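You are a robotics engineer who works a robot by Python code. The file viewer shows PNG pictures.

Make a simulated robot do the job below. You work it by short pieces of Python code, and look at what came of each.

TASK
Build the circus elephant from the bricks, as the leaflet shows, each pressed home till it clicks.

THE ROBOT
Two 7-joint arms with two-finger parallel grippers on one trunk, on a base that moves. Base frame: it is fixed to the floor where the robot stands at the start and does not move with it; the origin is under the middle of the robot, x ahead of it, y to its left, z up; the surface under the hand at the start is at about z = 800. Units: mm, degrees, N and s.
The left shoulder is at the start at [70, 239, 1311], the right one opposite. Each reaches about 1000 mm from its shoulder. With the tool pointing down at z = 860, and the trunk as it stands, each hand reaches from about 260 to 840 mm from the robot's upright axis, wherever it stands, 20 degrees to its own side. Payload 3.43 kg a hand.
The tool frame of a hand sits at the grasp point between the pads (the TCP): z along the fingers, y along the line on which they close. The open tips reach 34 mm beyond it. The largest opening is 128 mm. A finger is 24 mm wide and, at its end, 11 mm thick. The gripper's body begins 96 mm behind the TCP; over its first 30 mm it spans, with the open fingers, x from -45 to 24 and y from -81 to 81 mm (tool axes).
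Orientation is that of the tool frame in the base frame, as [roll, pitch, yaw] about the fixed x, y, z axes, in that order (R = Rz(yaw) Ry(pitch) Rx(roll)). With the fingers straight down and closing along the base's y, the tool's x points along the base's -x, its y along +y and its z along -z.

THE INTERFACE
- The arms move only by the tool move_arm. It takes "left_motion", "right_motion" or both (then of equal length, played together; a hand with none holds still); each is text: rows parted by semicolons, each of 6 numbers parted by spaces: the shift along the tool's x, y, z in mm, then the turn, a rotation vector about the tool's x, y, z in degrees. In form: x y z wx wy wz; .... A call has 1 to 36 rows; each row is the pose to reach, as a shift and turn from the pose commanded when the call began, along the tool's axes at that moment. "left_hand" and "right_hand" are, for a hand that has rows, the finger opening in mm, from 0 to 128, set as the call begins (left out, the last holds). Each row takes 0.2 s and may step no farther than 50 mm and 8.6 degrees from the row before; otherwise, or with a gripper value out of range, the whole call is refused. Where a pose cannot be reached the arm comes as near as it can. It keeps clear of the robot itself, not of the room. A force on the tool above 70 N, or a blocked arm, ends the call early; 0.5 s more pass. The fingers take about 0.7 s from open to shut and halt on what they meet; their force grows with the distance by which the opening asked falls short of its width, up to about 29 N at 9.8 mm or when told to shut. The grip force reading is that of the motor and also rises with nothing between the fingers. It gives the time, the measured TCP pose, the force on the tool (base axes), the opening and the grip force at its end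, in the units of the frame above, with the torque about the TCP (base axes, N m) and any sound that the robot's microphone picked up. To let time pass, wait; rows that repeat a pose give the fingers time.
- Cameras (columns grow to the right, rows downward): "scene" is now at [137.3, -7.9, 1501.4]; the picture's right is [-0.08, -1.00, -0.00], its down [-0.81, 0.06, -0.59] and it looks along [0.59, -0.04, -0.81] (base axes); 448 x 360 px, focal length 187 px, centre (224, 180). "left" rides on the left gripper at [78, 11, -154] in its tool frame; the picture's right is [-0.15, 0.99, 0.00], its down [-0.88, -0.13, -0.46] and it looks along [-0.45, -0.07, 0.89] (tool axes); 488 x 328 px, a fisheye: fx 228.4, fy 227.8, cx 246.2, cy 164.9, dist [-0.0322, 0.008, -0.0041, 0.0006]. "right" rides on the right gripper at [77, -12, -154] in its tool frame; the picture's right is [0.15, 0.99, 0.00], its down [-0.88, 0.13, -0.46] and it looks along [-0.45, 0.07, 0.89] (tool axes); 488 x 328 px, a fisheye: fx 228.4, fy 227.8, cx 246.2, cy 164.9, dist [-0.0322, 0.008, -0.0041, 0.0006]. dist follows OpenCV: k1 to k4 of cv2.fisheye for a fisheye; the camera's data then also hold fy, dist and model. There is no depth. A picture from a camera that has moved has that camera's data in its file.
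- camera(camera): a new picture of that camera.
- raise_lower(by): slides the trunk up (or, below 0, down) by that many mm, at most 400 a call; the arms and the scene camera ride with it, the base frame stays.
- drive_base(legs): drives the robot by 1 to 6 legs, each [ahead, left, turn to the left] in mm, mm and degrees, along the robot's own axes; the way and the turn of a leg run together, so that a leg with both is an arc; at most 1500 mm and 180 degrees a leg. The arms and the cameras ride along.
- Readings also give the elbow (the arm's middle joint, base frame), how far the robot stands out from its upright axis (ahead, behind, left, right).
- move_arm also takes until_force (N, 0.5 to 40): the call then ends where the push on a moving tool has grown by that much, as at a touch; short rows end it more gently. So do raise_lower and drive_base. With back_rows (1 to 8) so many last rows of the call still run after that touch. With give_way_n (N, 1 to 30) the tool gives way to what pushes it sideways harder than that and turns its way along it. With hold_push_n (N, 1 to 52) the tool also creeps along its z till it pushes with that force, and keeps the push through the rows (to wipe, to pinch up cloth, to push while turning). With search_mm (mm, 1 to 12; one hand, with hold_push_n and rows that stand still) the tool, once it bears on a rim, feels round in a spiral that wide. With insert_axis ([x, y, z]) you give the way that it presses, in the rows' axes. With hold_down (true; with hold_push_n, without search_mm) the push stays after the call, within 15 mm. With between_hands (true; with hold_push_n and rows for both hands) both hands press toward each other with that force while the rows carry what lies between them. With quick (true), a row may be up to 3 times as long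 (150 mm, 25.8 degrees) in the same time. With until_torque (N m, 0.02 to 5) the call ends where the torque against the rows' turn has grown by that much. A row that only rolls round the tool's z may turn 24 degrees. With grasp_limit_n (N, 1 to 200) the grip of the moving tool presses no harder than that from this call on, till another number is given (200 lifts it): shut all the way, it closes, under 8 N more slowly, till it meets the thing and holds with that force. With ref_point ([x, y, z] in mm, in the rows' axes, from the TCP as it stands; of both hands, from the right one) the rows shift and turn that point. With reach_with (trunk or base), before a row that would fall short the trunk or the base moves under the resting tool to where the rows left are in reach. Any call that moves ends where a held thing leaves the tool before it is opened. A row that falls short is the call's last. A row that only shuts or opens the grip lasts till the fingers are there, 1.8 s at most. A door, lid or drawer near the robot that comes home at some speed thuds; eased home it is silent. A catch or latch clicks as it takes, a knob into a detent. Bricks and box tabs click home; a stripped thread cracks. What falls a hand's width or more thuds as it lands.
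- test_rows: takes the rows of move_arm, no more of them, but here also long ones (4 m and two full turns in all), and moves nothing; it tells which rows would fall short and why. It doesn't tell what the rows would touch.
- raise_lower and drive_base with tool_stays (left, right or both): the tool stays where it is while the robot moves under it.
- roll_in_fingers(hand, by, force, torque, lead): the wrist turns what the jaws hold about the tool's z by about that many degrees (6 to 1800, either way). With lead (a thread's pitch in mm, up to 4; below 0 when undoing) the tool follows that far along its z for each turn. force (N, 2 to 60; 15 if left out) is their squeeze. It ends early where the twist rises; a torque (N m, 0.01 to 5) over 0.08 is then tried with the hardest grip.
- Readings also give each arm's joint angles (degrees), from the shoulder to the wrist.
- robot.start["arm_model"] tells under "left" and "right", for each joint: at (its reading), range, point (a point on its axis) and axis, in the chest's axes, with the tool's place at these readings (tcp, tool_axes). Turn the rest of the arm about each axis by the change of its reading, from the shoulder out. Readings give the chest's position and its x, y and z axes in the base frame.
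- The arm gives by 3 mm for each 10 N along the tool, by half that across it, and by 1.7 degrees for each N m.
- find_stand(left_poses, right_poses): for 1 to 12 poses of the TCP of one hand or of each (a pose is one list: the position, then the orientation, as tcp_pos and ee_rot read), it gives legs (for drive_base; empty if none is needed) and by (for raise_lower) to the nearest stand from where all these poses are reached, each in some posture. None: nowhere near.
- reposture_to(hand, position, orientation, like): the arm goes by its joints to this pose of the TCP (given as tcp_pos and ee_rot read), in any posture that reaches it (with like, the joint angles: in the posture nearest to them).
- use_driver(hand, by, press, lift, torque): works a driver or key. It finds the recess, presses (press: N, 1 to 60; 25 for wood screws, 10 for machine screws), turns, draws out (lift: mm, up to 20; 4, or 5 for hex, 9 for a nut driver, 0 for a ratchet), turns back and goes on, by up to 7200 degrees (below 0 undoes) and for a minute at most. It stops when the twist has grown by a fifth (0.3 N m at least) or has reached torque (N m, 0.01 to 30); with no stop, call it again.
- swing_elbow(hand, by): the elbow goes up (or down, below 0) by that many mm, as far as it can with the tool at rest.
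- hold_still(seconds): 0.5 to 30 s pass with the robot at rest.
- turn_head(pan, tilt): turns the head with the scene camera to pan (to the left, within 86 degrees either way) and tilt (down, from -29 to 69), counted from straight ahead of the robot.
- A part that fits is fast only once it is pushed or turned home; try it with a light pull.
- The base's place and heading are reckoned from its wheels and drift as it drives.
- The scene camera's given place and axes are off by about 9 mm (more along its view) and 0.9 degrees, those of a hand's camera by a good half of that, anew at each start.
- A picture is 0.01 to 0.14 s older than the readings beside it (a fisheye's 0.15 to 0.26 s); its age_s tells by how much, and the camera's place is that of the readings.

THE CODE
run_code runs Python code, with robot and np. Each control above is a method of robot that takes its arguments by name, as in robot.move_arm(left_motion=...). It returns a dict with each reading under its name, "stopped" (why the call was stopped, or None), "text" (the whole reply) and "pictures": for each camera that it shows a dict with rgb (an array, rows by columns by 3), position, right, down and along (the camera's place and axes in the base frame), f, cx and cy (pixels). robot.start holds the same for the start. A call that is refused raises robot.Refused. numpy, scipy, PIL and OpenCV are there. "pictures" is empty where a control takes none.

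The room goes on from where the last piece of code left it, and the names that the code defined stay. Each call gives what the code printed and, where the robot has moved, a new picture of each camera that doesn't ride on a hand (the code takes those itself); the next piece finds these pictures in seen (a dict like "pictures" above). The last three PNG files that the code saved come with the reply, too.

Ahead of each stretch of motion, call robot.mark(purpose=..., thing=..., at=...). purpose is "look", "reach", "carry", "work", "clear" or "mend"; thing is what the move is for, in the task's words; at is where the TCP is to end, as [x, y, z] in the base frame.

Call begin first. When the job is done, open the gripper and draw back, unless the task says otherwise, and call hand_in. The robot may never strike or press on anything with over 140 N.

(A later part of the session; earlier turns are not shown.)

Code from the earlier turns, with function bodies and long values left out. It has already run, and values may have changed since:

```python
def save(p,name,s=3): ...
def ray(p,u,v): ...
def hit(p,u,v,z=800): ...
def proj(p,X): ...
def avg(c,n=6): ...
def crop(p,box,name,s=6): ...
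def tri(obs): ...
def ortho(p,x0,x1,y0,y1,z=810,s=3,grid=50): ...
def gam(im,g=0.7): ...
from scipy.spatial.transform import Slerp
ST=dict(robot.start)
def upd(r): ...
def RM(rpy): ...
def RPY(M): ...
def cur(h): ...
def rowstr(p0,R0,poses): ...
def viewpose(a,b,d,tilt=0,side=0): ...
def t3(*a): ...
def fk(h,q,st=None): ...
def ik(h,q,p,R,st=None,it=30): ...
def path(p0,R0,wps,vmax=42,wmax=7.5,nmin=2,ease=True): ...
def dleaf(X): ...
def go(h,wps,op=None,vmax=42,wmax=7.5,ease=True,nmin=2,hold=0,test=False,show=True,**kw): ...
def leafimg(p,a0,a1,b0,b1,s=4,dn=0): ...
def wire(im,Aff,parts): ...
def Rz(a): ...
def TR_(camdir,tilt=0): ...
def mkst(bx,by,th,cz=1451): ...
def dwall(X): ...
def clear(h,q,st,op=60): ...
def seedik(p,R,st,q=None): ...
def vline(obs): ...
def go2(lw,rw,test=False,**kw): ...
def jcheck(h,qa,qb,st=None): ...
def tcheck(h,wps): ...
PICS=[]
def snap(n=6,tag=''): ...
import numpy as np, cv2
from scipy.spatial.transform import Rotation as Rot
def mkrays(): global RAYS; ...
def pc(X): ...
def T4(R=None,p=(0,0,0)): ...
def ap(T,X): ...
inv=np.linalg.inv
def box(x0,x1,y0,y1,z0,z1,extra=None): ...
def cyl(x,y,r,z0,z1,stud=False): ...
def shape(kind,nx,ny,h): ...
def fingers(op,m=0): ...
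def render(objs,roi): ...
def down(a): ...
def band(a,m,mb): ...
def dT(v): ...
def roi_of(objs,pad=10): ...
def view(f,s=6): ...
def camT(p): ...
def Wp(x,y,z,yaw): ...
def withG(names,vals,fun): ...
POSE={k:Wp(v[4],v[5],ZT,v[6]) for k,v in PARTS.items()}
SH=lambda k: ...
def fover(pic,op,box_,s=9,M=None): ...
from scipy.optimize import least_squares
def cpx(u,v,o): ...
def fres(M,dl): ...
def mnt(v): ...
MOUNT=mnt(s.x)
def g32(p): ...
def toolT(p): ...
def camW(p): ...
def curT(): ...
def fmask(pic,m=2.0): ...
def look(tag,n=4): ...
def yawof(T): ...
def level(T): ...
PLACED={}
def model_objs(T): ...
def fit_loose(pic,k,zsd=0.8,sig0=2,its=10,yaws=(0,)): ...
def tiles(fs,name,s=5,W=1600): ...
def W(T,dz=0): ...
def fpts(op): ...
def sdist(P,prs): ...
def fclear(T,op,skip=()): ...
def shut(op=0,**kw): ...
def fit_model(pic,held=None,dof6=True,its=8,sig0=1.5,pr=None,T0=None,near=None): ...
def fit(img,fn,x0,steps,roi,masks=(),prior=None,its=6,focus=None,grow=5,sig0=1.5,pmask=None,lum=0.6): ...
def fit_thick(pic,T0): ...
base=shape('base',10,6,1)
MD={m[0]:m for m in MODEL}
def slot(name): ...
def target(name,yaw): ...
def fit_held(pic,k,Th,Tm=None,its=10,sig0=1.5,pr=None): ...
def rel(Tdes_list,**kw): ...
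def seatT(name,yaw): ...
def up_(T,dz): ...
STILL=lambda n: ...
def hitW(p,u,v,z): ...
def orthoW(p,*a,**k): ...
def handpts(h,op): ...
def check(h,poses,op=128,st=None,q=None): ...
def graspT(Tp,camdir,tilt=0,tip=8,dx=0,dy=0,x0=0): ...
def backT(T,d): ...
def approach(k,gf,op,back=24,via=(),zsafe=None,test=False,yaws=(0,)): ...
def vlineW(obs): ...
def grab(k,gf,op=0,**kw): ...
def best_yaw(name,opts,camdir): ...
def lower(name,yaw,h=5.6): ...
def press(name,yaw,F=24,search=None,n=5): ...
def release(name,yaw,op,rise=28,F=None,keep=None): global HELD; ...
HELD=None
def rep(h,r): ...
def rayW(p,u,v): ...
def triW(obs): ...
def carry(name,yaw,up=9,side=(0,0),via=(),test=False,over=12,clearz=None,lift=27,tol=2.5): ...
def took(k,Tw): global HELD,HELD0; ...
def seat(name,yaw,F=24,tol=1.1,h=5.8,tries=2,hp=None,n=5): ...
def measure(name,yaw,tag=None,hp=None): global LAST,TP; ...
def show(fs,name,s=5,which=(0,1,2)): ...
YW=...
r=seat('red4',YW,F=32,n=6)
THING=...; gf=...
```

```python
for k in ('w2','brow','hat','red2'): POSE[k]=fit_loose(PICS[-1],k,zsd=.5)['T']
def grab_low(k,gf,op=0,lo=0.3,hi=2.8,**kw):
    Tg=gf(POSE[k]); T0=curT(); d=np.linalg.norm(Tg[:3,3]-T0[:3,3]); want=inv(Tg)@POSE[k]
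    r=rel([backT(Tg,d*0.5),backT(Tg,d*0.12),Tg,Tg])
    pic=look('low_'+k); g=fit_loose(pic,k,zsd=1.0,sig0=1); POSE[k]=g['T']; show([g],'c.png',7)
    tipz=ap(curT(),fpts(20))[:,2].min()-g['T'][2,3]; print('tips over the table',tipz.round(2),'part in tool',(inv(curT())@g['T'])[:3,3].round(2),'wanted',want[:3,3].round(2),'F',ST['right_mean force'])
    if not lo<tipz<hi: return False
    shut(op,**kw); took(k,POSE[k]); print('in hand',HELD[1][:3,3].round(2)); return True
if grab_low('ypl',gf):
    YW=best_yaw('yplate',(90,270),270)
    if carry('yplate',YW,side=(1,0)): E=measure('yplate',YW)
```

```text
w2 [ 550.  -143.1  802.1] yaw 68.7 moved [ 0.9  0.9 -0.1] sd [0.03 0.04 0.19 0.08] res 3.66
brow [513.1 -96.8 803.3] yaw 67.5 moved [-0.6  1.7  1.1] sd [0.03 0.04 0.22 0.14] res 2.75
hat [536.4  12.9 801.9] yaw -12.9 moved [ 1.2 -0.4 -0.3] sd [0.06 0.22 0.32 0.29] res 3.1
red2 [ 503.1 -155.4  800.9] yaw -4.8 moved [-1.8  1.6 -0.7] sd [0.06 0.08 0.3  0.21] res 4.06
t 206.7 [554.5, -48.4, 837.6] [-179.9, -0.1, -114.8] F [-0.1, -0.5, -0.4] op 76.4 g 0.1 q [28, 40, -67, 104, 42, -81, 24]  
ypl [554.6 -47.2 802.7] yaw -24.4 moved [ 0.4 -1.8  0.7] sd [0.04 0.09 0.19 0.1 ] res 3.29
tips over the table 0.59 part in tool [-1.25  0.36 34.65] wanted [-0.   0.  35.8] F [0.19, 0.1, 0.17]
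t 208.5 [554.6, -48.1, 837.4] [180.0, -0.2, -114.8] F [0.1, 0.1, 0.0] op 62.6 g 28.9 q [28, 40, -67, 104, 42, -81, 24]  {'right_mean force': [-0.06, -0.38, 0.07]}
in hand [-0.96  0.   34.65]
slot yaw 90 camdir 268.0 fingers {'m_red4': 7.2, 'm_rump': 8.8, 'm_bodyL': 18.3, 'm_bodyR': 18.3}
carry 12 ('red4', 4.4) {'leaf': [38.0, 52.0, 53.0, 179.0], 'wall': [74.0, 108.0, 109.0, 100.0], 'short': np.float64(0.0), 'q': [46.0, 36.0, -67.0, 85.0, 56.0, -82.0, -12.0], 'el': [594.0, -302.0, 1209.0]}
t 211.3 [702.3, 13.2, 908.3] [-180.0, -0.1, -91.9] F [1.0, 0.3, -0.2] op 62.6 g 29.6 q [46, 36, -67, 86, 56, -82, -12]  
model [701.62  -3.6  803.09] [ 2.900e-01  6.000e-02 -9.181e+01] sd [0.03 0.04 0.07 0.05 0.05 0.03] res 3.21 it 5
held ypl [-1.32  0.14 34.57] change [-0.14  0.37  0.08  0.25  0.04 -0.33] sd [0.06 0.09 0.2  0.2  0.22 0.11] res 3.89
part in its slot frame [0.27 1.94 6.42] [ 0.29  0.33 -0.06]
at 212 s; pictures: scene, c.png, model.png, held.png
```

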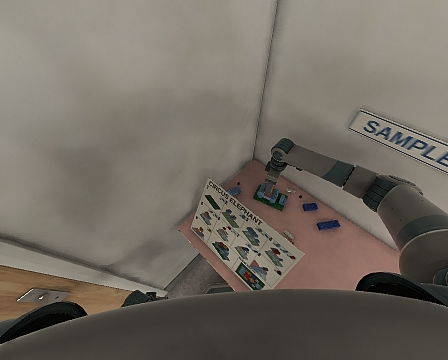

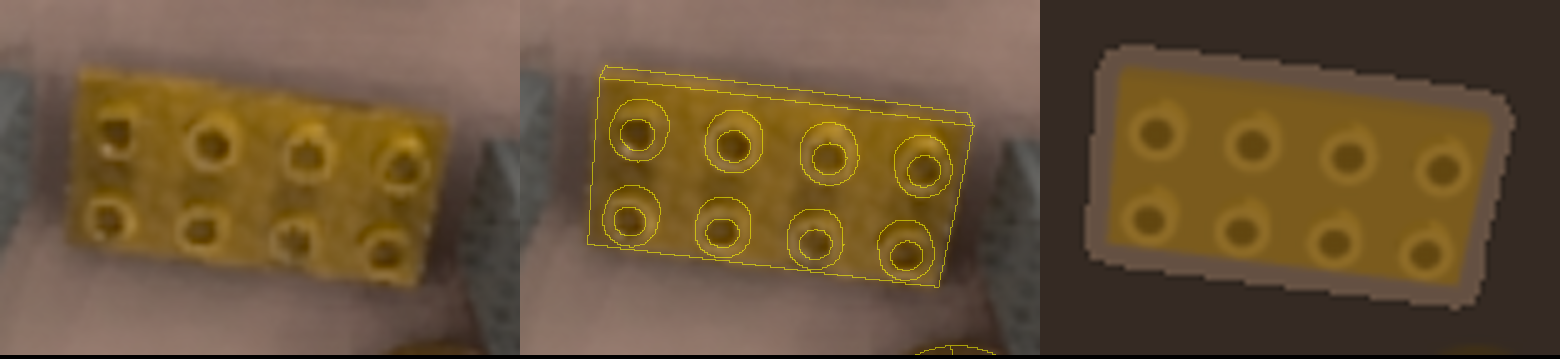

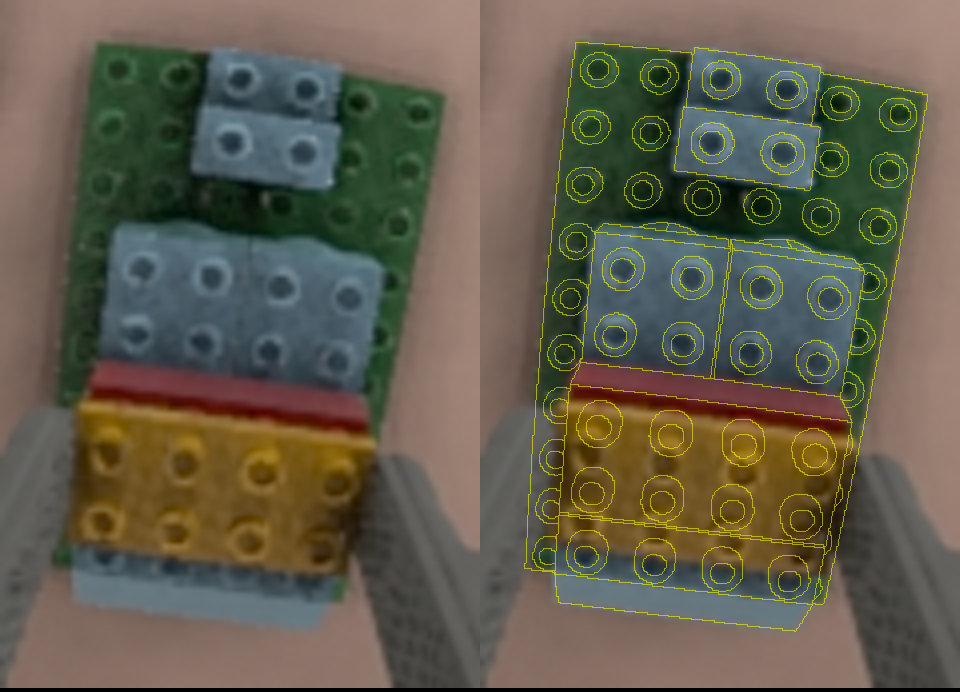

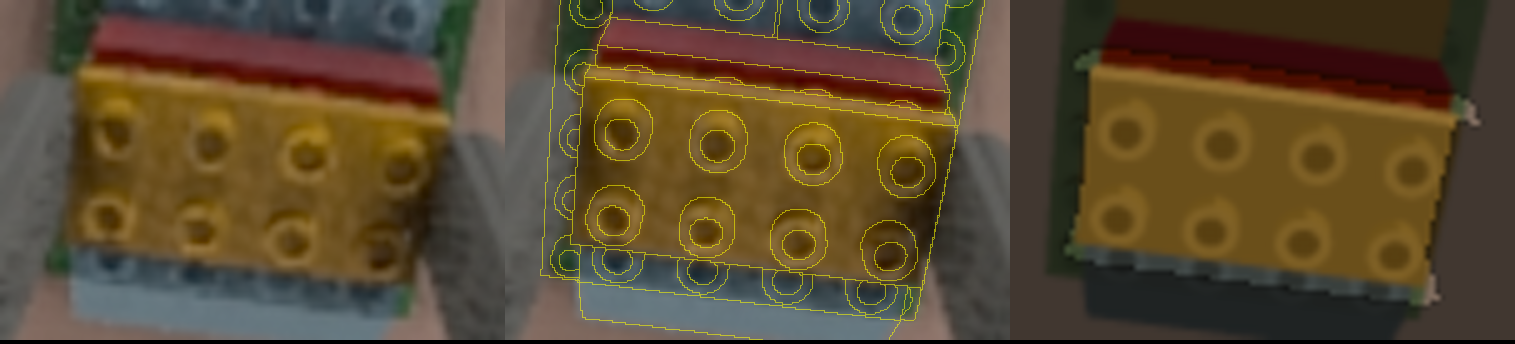

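```python
r=seat('yplate',YW,F=32,n=6)
if r.get('heard')=='click': release('yplate',YW,76,rise=24)
def rollT(T,a,piv=(0,0,30)): return T@T4(None,piv)@T4(Rot.from_euler('x',a,degrees=True).as_matrix())@T4(None,-np.array(piv))
y=yawof(POSE['head'])
for cd,ti,ro,dx in [(y+180,-15,0,-6),(y+180,-18,4,-6),(y+180,-18,-4,-6),(y,20,0,6),(y,20,4,6),(y,20,-4,6),(y,14,5,4),(y,14,-5,4)]:
    Tg=rollT(graspT(POSE['head'],cd,ti,tip=7,dx=dx),ro); print(round(cd%360),ti,ro,fclear(Tg,44),check('right',[W(Tg,24),W(Tg)],44))
```

```text
t 212.7 [701.5, 11.9, 906.7] [-180.0, -0.1, -91.9] F [0.6, 0.3, 0.8] op 62.6 g 28.7 q [46, 36, -67, 86, 56, -82, -12]  
model [701.09  -2.88 802.5 ] [  0.33   0.15 -91.83] sd [0.03 0.04 0.07 0.05 0.05 0.03] res 3.32 it 5
held ypl [-1.52  0.16 34.88] change [-0.15  0.56 -0.23  0.29  0.07 -0.3 ] sd [0.06 0.09 0.21 0.2  0.22 0.11] res 4.11
part in its slot frame [0.08 0.33 5.38] [ 0.24  0.4  -0.  ]
t 214.7 [701.9, 10.8, 900.2] [179.9, -0.2, -92.0] F [-3.0, -5.2, 30.2] op 63.2 g 28.6 q [46, 36, -67, 84, 56, -82, -13]  {'right_mean force': [-1.93, -3.06, 17.59]}
from seat [ 0.56 -0.69 -1.22]
146 -15 0 {'head': 8.0, 'e2': 23.9, 'plate': 61.2, 'm_bodyL': 66.3} {'leaf': [86.0, 137.0, 69.0, 59.0], 'wall': [7.0, 43.0, 50.0, 214.0], 'short': np.float64(0.0), 'q': [41.0, 9.0, -45.0, 52.0, 49.0, -81.0, 90.0], 'el': [520.0, -136.0, 1148.0]}
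146 -18 4 {'head': 7.5, 'e2': 23.7, 'plate': 61.6, 'm_bodyL': 66.2} {'leaf': [97.0, 151.0, 81.0, 71.0], 'wall': [-2.0, 34.0, 36.0, 213.0], 'short': np.float64(0.0), 'q': [45.0, 7.0, -45.0, 43.0, 54.0, -83.0, 85.0], 'el': [528.0, -110.0, 1167.0]}
146 -18 -4 {'head': 7.5, 'e2': 23.7, 'plate': 58.3, 'm_bodyL': 61.4} {'leaf': [90.0, 143.0, 68.0, 58.0], 'wall': [21.0, 58.0, 71.0, 209.0], 'short': np.float64(0.0), 'q': [39.0, 12.0, -44.0, 56.0, 52.0, -78.0, 90.0], 'el': [519.0, -158.0, 1139.0]}
326 20 0 {'head': 8.0, 'e2': 23.6, 'plate': 59.9, 'm_bodyL': 61.7} {'leaf': [137.0, 153.0, 130.0, 120.0], 'wall': [7.0, 48.0, 56.0, 164.0], 'short': np.float64(0.0), 'q': [50.0, 15.0, -69.0, 49.0, 76.0, -70.0, -89.0], 'el': [564.0, -146.0, 1192.0]}
326 20 4 {'head': 7.5, 'e2': 23.5, 'plate': 57.3, 'm_bodyL': 59.7} {'leaf': [135.0, 149.0, 133.0, 121.0], 'wall': [16.0, 60.0, 74.0, 156.0], 'short': np.float64(0.0), 'q': [49.0, 18.0, -69.0, 55.0, 75.0, -66.0, -86.0], 'el': [566.0, -171.0, 1185.0]}
326 20 -4 {'head': 7.5, 'e2': 23.6, 'plate': 61.1, 'm_bodyL': 64.3} {'leaf': [141.0, 157.0, 126.0, 117.0], 'wall': [-5.0, 36.0, 39.0, 175.0], 'short': np.float64(0.0), 'q': [52.0, 11.0, -69.0, 41.0, 78.0, -74.0, -93.0], 'el': [560.0, -117.0, 1199.0]}
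326 14 5 {'head': 7.4, 'e2': 25.9, 'plate': 60.9, 'm_bodyL': 66.3} {'leaf': [115.0, 127.0, 126.0, 124.0], 'wall': [14.0, 56.0, 70.0, 154.0], 'short': np.float64(0.0), 'q': [49.0, 18.0, -73.0, 60.0, 68.0, -65.0, -78.0], 'el': [568.0, -174.0, 1187.0]}
326 14 -5 {'head': 7.4, 'e2': 25.9, 'plate': 63.7, 'm_bodyL': 71.9} {'leaf': [123.0, 137.0, 121.0, 117.0], 'wall': [-14.0, 26.0, 26.0, 177.0], 'short': np.float64(0.0), 'q': [52.0, 11.0, -72.0, 45.0, 72.0, -74.0, -86.0], 'el': [559.0, -113.0, 1201.0]}
at 215 s; pictures: scene, model.png, held.png
```

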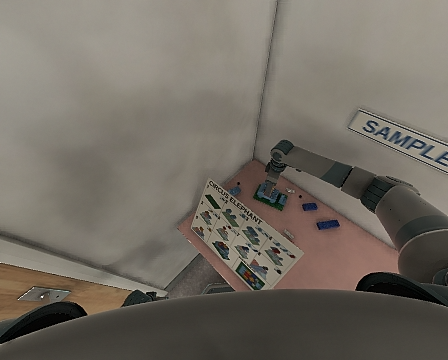

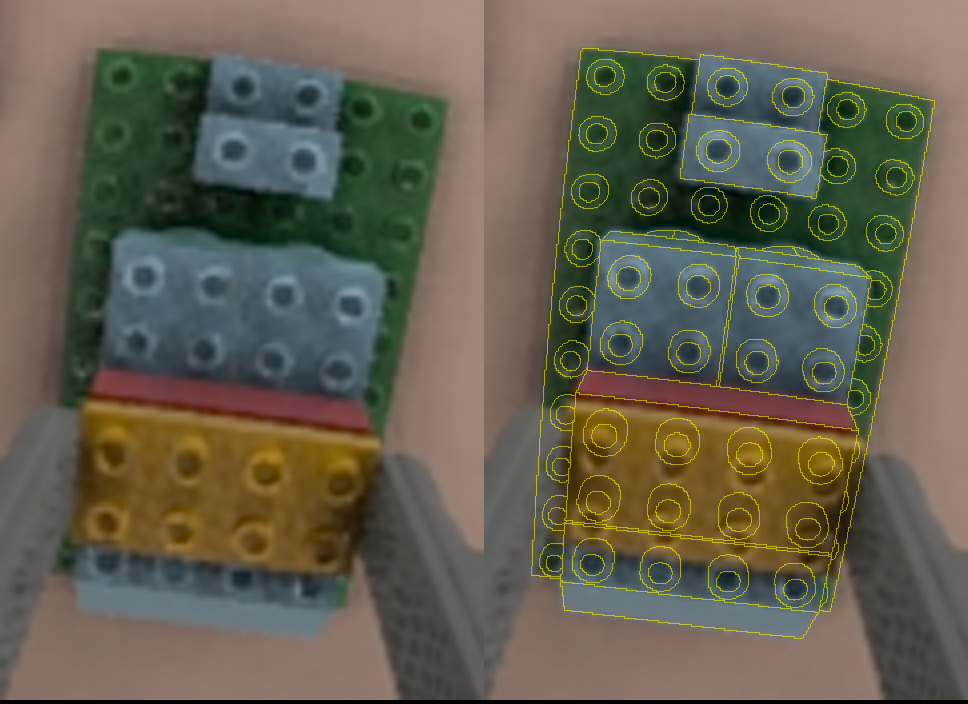

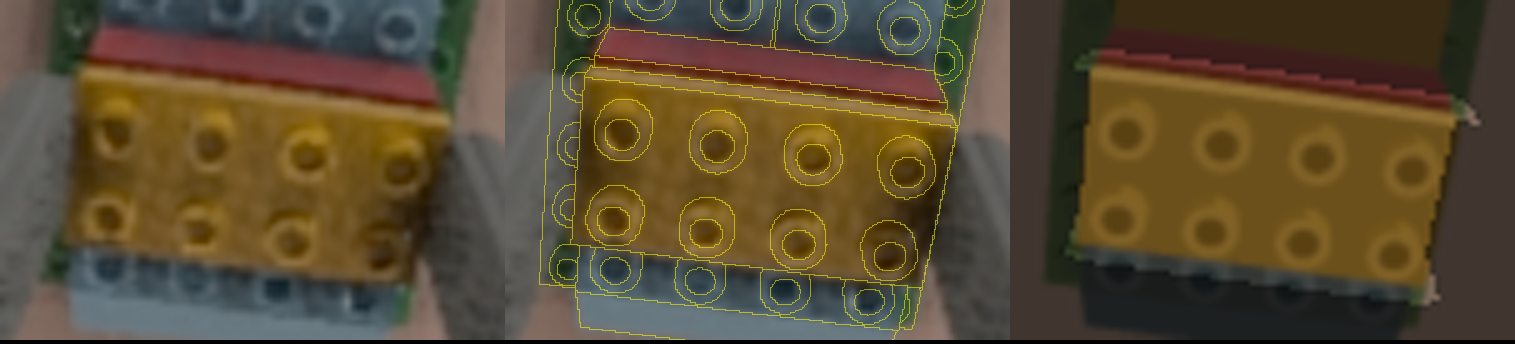

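```python
E=measure('yplate',YW,hp=[3,3,3,1,3,3]); print(ST['right_wrist_force'],ST['right_opening'])
print('tips in slot frame',ap(inv(LAST[1]['T']@target('yplate',YW))@curT(),[[0,-32,34],[0,32,34]]).round(2)); crop(PICS[-1],(170,80,320,200),'a.png',9)
```

```text
model [701.49  -3.93 802.88] [  0.14   0.18 -91.99] sd [0.03 0.04 0.07 0.04 0.05 0.02] res 3.3 it 5
held ypl [-1.84  0.06 34.23] change [-0.05  0.89  0.41  3.   -0.41 -0.51] sd [0.07 0.07 0.15 0.29 0.37 0.15] res 3.6
part in its slot frame [-0.07  0.76 -0.97] [ 2.82 -0.16 -0.16]
[-4.1, -5.7, 28.9] 63.0
tips in slot frame [[ 31.99  -1.08  -0.86]
 [-32.01  -1.08  -0.59]]
at 215 s; pictures: scene, model.png, held.png, a.png
```

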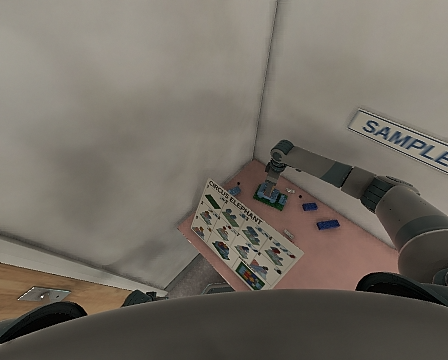

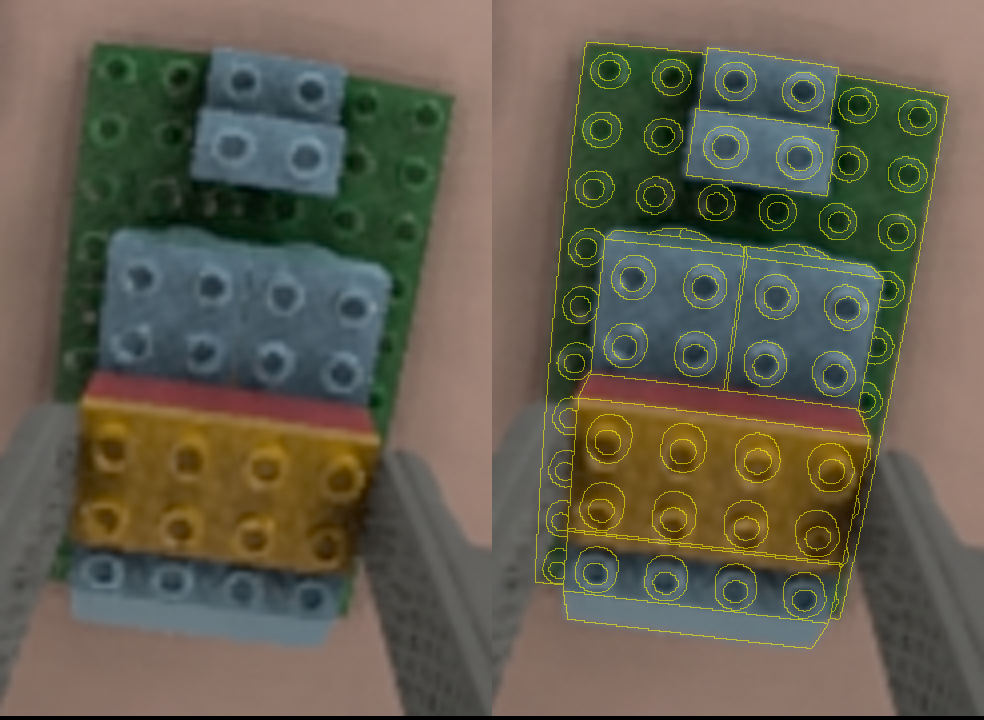

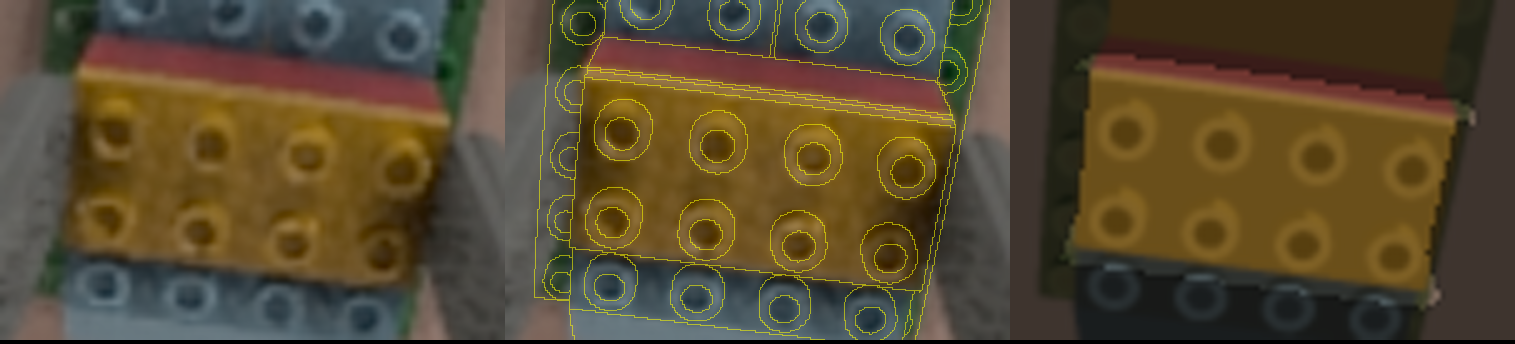

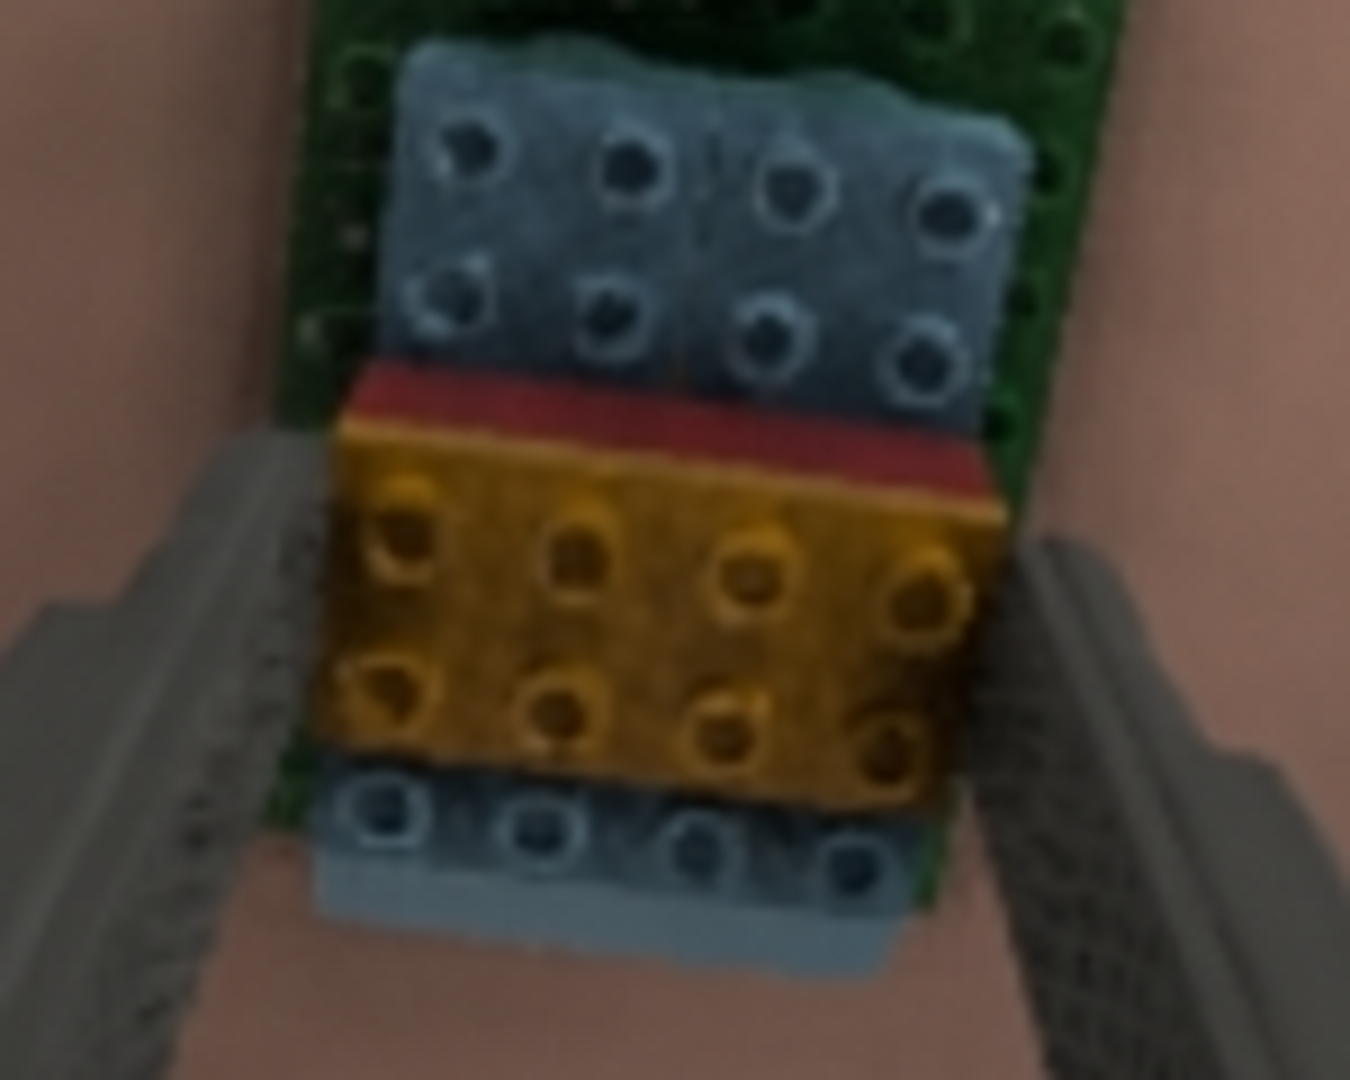

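```python
Tm=LAST[1]['T']; release('yplate',YW,70,rise=20)
def press_top(Tm,name,camdir,op,F=30,off=(0,0),extra=0,n=6,h=2.5,go_=True):
    n_,k,i0,i1,j0,j1,z0,hh=MD[name]; c=ap(Tm,slot(name)+[off[0],off[1],hh*6.4+4.6+extra])
    Tt=T4(TR_(camdir),c+[0,0,34]); robot.mark(purpose='work',thing=THING,at=Tt[:3,3].round().tolist())
    if go_:
        z0=curT()[2,3]-Tt[2,3]; rel([up_(Tt,z0),up_(Tt,z0),up_(Tt,(z0+h)/2),up_(Tt,h)],right_hand=op)
    r=upd(robot.move_arm(right_motion=STILL(n),hold_push_n=F)); rep('right',r); print('over flush',(curT()[:3,3]-Tt[:3,3]).round(2)); return r
def ease(rise,op=None):
    F=np.array(ST['right_wrist_force']); T0=curT(); d=max(0,F[2])*0.42
    robot.mark(purpose='clear',thing=THING,at=(T0[:3,3]+[0,0,rise]).round().tolist())
    return rel([up_(T0,d+2),up_(T0,d+rise*0.5),up_(T0,d+rise)],**({} if op is None else dict(right_hand=op)))
pic=look('ypl_free'); f=fit_model(pic,its=10,pr=[9,9,9,.3,.3,3])
def check_part(pic,k,Tm,pr=(3,3,3,2,2,3),sig0=1):
    Tc=inv(camW(pic)); T0=Tm@PLACED[k]; oth=[(base,Tc@Tm)]+[(SH(o),Tc@Tm@M) for o,M in PLACED.items() if o!=k]; sh=SH(k)
    g=fit(pic['rgb'],lambda x:[(sh,Tc@T0@dT(x))]+oth,np.zeros(6),[.35,.35,.6,1.2,1.2,.8],roi_of([(sh,Tc@T0)],12),masks=fmask(pic,1.0),its=12,sig0=sig0,prior=pr,focus=[0],grow=3)
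    print(k,'off its seat',g['x'].round(2),'sd',g['sd'].round(2),'res',round(g['res'],2)); return g
g=check_part(pic,'ypl',f['T']); show([g],'c.png',6)
r=press_top(f['T'],'yplate',268,34,F=34)
```

```text
t 216.0 [702.0, 10.8, 900.2] [179.9, -0.2, -92.0] F [-0.8, 1.4, 5.7] op 63.0 g 28.9 q [46, 36, -67, 85, 56, -82, -12]  
t 217.8 [701.1, 10.0, 916.0] [179.9, -0.1, -92.0] F [-0.4, 0.8, 0.1] op 70.1 g 0.0 q [46, 37, -66, 88, 56, -84, -11]  
model [701.31  -5.56 803.3 ] [  0.17   0.28 -91.98] sd [0.04 0.04 0.06 0.04 0.04 0.02] res 3.56 it 4
ypl off its seat [ 0.07  0.67 -0.65  3.71 -0.3  -0.17] sd [0.06 0.09 0.18 0.36 0.39 0.16] res 3.72
t 219.2 [703.0, 12.3, 915.6] [179.8, -0.2, -92.0] F [-1.0, -0.1, -0.9] op 34.0 g 0.2 q [46, 36, -66, 87, 56, -84, -11]  
t 220.6 [701.8, 12.4, 908.7] [179.9, -0.1, -92.1] F [-3.4, -6.4, 34.3] op 34.0 g 0.0 q [46, 36, -66, 85, 56, -83, -12]  {'right_mean force': [-1.5, -3.12, 16.75], 'heard': 'click'}
over flush [ 0.18  2.33 -3.68]
at 221 s; pictures: scene, c.png
```

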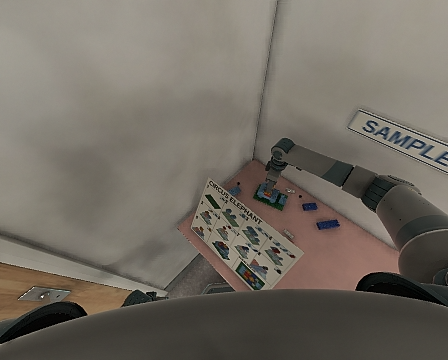

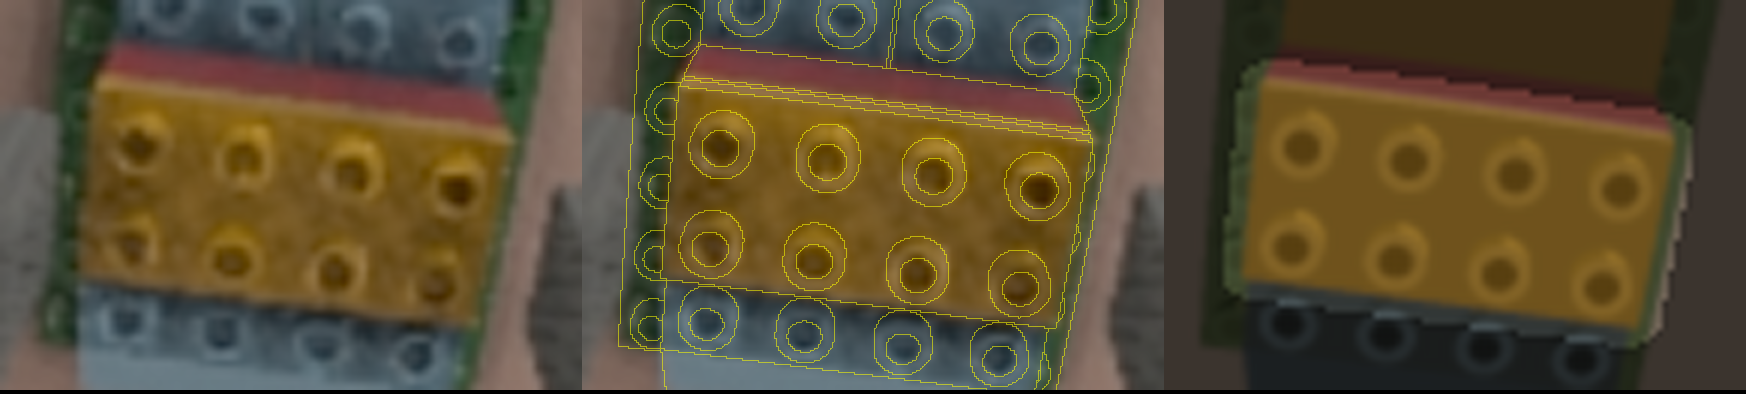

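```python
pic=look('ypl_pressed'); f=fit_model(pic,its=10,pr=[9,9,9,.3,.3,3]); TP=level(f['T'])
print('tips over the plate underside',(ap(inv(f['T']@PLACED['ypl'])@curT(),[[0,-20,34],[0,20,34]])).round(2),ST['right_wrist_force'])
g=check_part(pic,'ypl',f['T']); crop(pic,(170,80,320,200),'a.png',9)
ease(14,op=44)
pic=look('ypl_done'); f=fit_model(pic,its=10,pr=[9,9,9,.3,.3,3]); g=check_part(pic,'ypl',f['T']); show([g],'c.png',6); TP=level(f['T'])
```

```text
model [701.16  -3.35 802.97] [ 1.000e-01  8.000e-02 -9.204e+01] sd [0.03 0.04 0.07 0.05 0.05 0.03] res 3.38 it 4
tips over the plate underside [[ 20.15  -0.21   7.64]
 [-19.85  -0.17   7.78]] [-4.4, -7.2, 35.2]
ypl off its seat [-0.11  0.04  0.37  1.05  0.65  0.22] sd [0.13 0.11 0.28 0.41 0.68 0.23] res 3.35
t 222.3 [701.4, 11.1, 920.2] [179.9, -0.1, -92.0] F [-0.9, -1.4, -0.1] op 44.0 g 0.1 q [46, 37, -66, 88, 56, -84, -11]  
model [701.6   -4.42 800.98] [ 9.000e-02  3.000e-02 -9.201e+01] sd [0.04 0.04 0.08 0.05 0.05 0.03] res 3.73 it 6
ypl off its seat [ 0.03  0.43 -0.71  1.55  0.16  0.36] sd [0.1  0.08 0.22 0.41 0.54 0.2 ] res 4.09
at 223 s; pictures: scene, a.png, c.png
```

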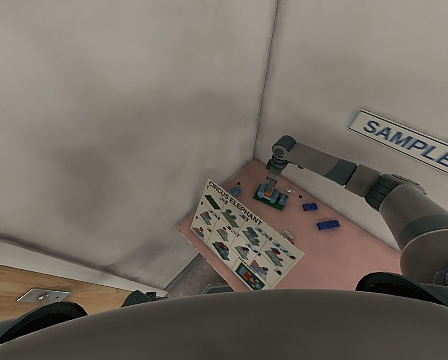

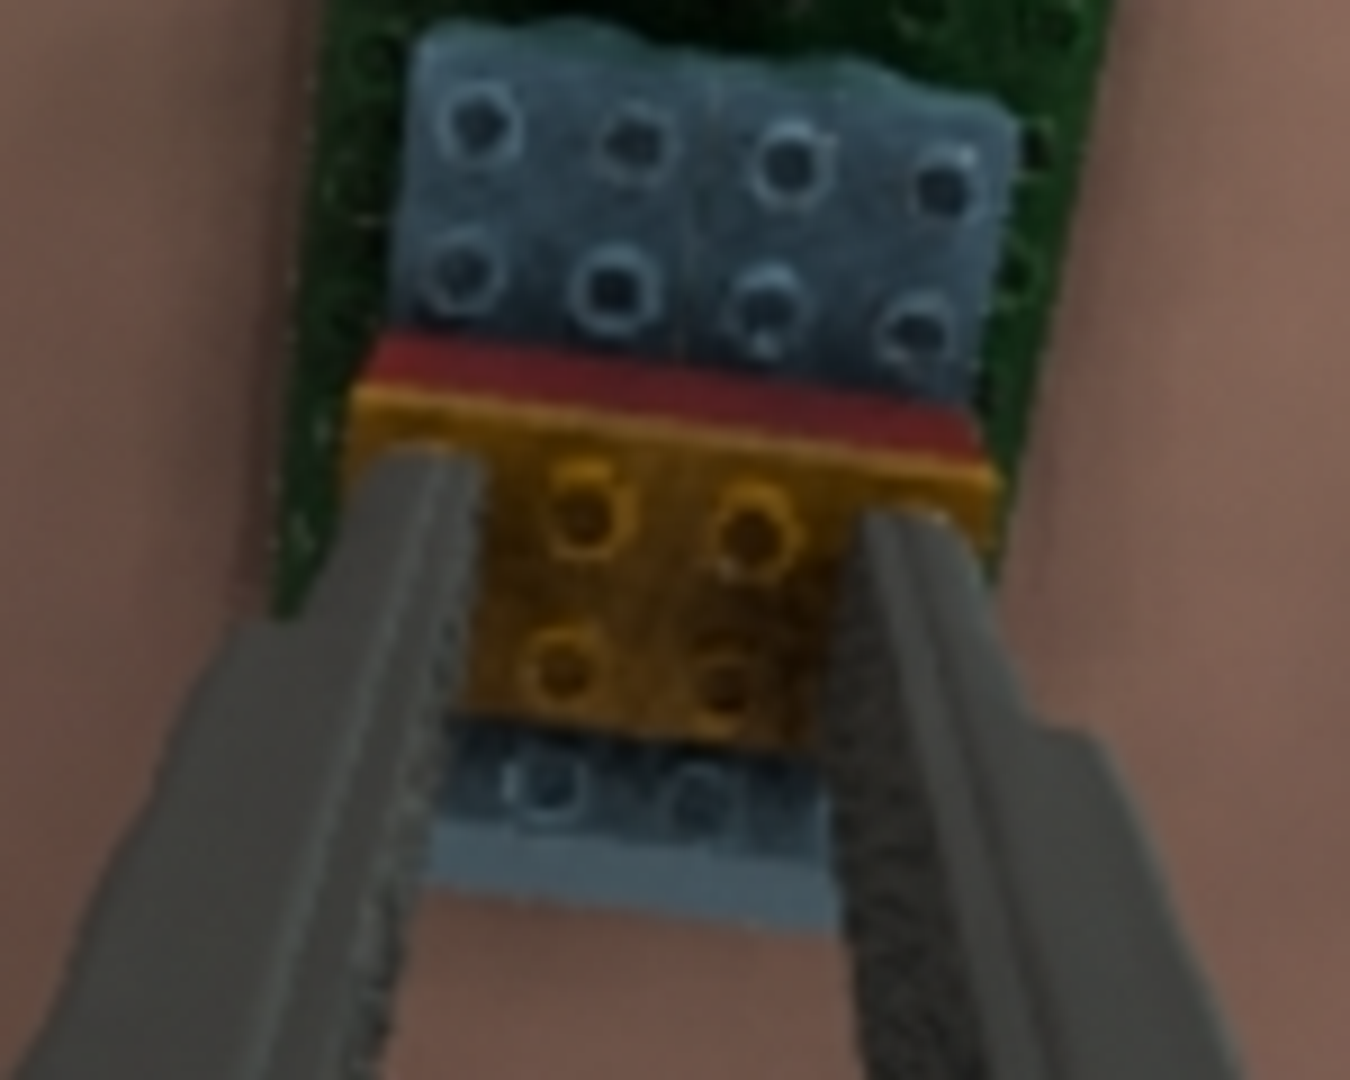

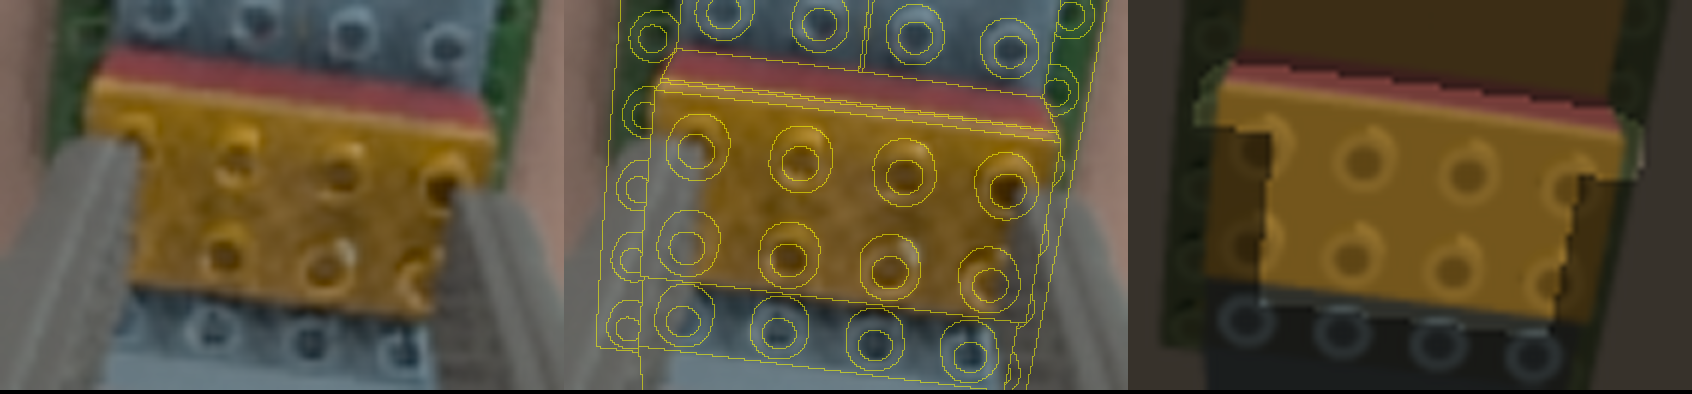

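```python
obs=[(i,p) for i,p in enumerate(PICS) if 'plate' in p and 'platesd' in p]
isr=[i for i,p in obs if p['tag']=='leg2'][-1]
MOUNT1=MOUNT.copy()
def bres(v,useTip=True,detail=False):
    M=mnt(v); r=list(fres(M,v[6])); r+=list(v[:3]/4)+list(v[3:6]/0.5); rows=[]
    for i,p in obs:
        T=toolT(p)@M@p['plate']; e=0 if i<isr else 1; rp=RPY(T[:3,:3]); c=T[:3,3]
        rr=[(c[0]-v[7+2*e])/1.0,(c[1]-v[8+2*e])/1.0,(c[2]-v[11])/0.7,rp[0]/.25,rp[1]/.2]; r+=rr; rows.append(rr)
        if p['tag']=='ypl_pressed' and useTip: r.append((ap(inv(T@PLACED['ypl'])@toolT(p),[0,0,34])[2]-10.3)/0.3)
    return np.array(rows) if detail else np.array(r)
v0=np.r_[np.zeros(7),702,-7,701,-4,802]
for u in (False,True):
    s=least_squares(bres,v0,args=(u,)); print(u,s.x.round(2),'cost',round(s.cost,1),'rms',np.sqrt((bres(s.x,u,True)**2).mean(0)).round(2)); print(np.round(fres(mnt(s.x),s.x[6]),1))
```

```text
False [-2.7300e+00  3.6600e+00  4.6800e+00 -3.3000e-01  3.0000e-02  1.9000e-01
  2.2000e+00  7.0296e+02 -6.9500e+00  7.0109e+02 -3.6400e+00  8.0014e+02] cost 84.2 rms [0.66 0.91 1.11 0.98 0.86]
[ 0.  -0.3 -0.   0.7 -0.3 -0.9 -0.3  0.3 -0.4 -1.  -0.1 -0.5 -1.4  1.9
 -0.4  0.2 -0.7 -0.2]
True [-2.8200e+00  3.7000e+00  5.1800e+00 -3.2000e-01  3.0000e-02  2.1000e-01
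  2.0300e+00  7.0313e+02 -6.8700e+00  7.0113e+02 -3.5700e+00  7.9966e+02] cost 84.7 rms [0.68 0.91 1.1  0.98 0.86]
[-0.1 -0.1 -0.2  0.9 -0.2 -0.8 -0.2  0.5 -0.4 -0.9 -0.1 -0.3 -1.4  2.1
 -0.3  0.2 -0.6 -0.3]
at 223 s; pictures: none, as the robot has not moved
```

```python
MOUNT=mnt(s.x); DL=s.x[6]; ZT=799.8
pic=PICS[-1]; TP=level(camW(pic)@pic['plate']); TP[2,3]=ZT; print(TP[:3,3])
for k in POSE: POSE[k][2,3]=ZT
byt={p['tag']:p for p in PICS}
for k,t in dict(head='hover_bodyL',e2='hover_red4',w2='hover_ypl',brow='hover_ypl',hat='hover_ypl',red2='hover_ypl',w1='hover_b22',e1='after_leg4',ears='hover_bodyR',spare='after_leg4').items():
    try: POSE[k]=fit_loose(byt[t],k,zsd=.7)['T']; POSE[k][2,3]=ZT
    except Exception as e: print(k,'not seen')
THING='light blue 2x4 brick'
gf0=lambda T:graspT(T,yawof(T),20,tip=4.5,dx=1,x0=1)
gf=lambda T:rollT(gf0(T),4.5)
Th=backT(gf(POSE['head']),24); sl=Slerp([0,1],Rot.from_matrix([curT()[:3,:3],Th[:3,:3]]))
via=[(np.array([692,65,922.]),sl(0.55).as_matrix()),(np.array([672,130,898.]),sl(0.95).as_matrix()),(Th[:3,3]+[6,-12,11],Th[:3,:3])]
g=approach('head',gf,44,via=via)
if g: save(PICS[-1],'a.png')
```

```text
[701.21103759  -3.86046094 799.8       ]
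head [644.4 178.5 799.8] yaw -33.8 moved [0.5 0.2 0. ] sd [0.12 0.26 0.39 0.34] res 2.49
e2 [706.1 180.7 799.4] yaw -6.7 moved [ 1.6  1.2 -0.4] sd [0.11 0.4  0.63 4.98] res 1.68
w2 [ 549.9 -142.2  799.9] yaw 68.7 moved [-0.1  0.9  0.1] sd [0.03 0.04 0.19 0.08] res 3.69
brow [513.1 -95.9 801.5] yaw 67.4 moved [0.  0.9 1.7] sd [0.03 0.05 0.24 0.14] res 2.74
hat [536.5  13.3 800. ] yaw -12.9 moved [0.1 0.4 0.2] sd [0.06 0.24 0.35 0.28] res 3.09
red2 [ 502.9 -154.5  798.4] yaw -4.7 moved [-0.2  0.9 -1.4] sd [0.06 0.08 0.34 0.2 ] res 4.07
w1 [784.6 -85.  800.6] yaw -84.6 moved [ 0.7 -0.1  0.8] sd [0.13 0.09 0.23 0.13] res 3.32
e1 [ 772.2 -142.2  799. ] yaw 3.8 moved [ 0.6  0.2 -0.8] sd [0.28 0.29 0.52 3.31] res 1.71
ears [ 674.2 -296.   799.2] yaw -55.0 moved [ 1.2 -0.2 -0.6] sd [0.05 0.05 0.14 0.05] res 3.63
spare [ 730.1 -197.6  799. ] yaw -58.0 moved [ 0.6  0.1 -0.8] sd [0.18 0.04 0.2  0.1 ] res 3.15
grasp [652.8 170.1 840.3] {'head': 6.8, 'e2': 28.6, 'plate': 60.5, 'm_bodyL': 65.0} on the way ('head', 10.4) {'leaf': [135.0, 152.0, 129.0, 118.0], 'wall': [15.0, 59.0, 74.0, 100.0], 'short': np.float64(0.0), 'q': [48.0, 18.0, -69.0, 56.0, 74.0, -65.0, -85.0], 'el': [566.0, -173.0, 1179.0]}
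t 225.6 [658.5, 165.5, 863.7] [-175.5, 19.7, -33.5] F [0.5, 0.8, -0.2] op 44.0 g 0.0 q [48, 20, -68, 62, 73, -68, -82]  
head [644.9 178.1 799.7] yaw -33.2 moved [ 0.5 -0.5 -0.1] sd [0.13 0.03 0.16 0.08] res 3.05
at 226 s; pictures: scene, c.png, a.png
```

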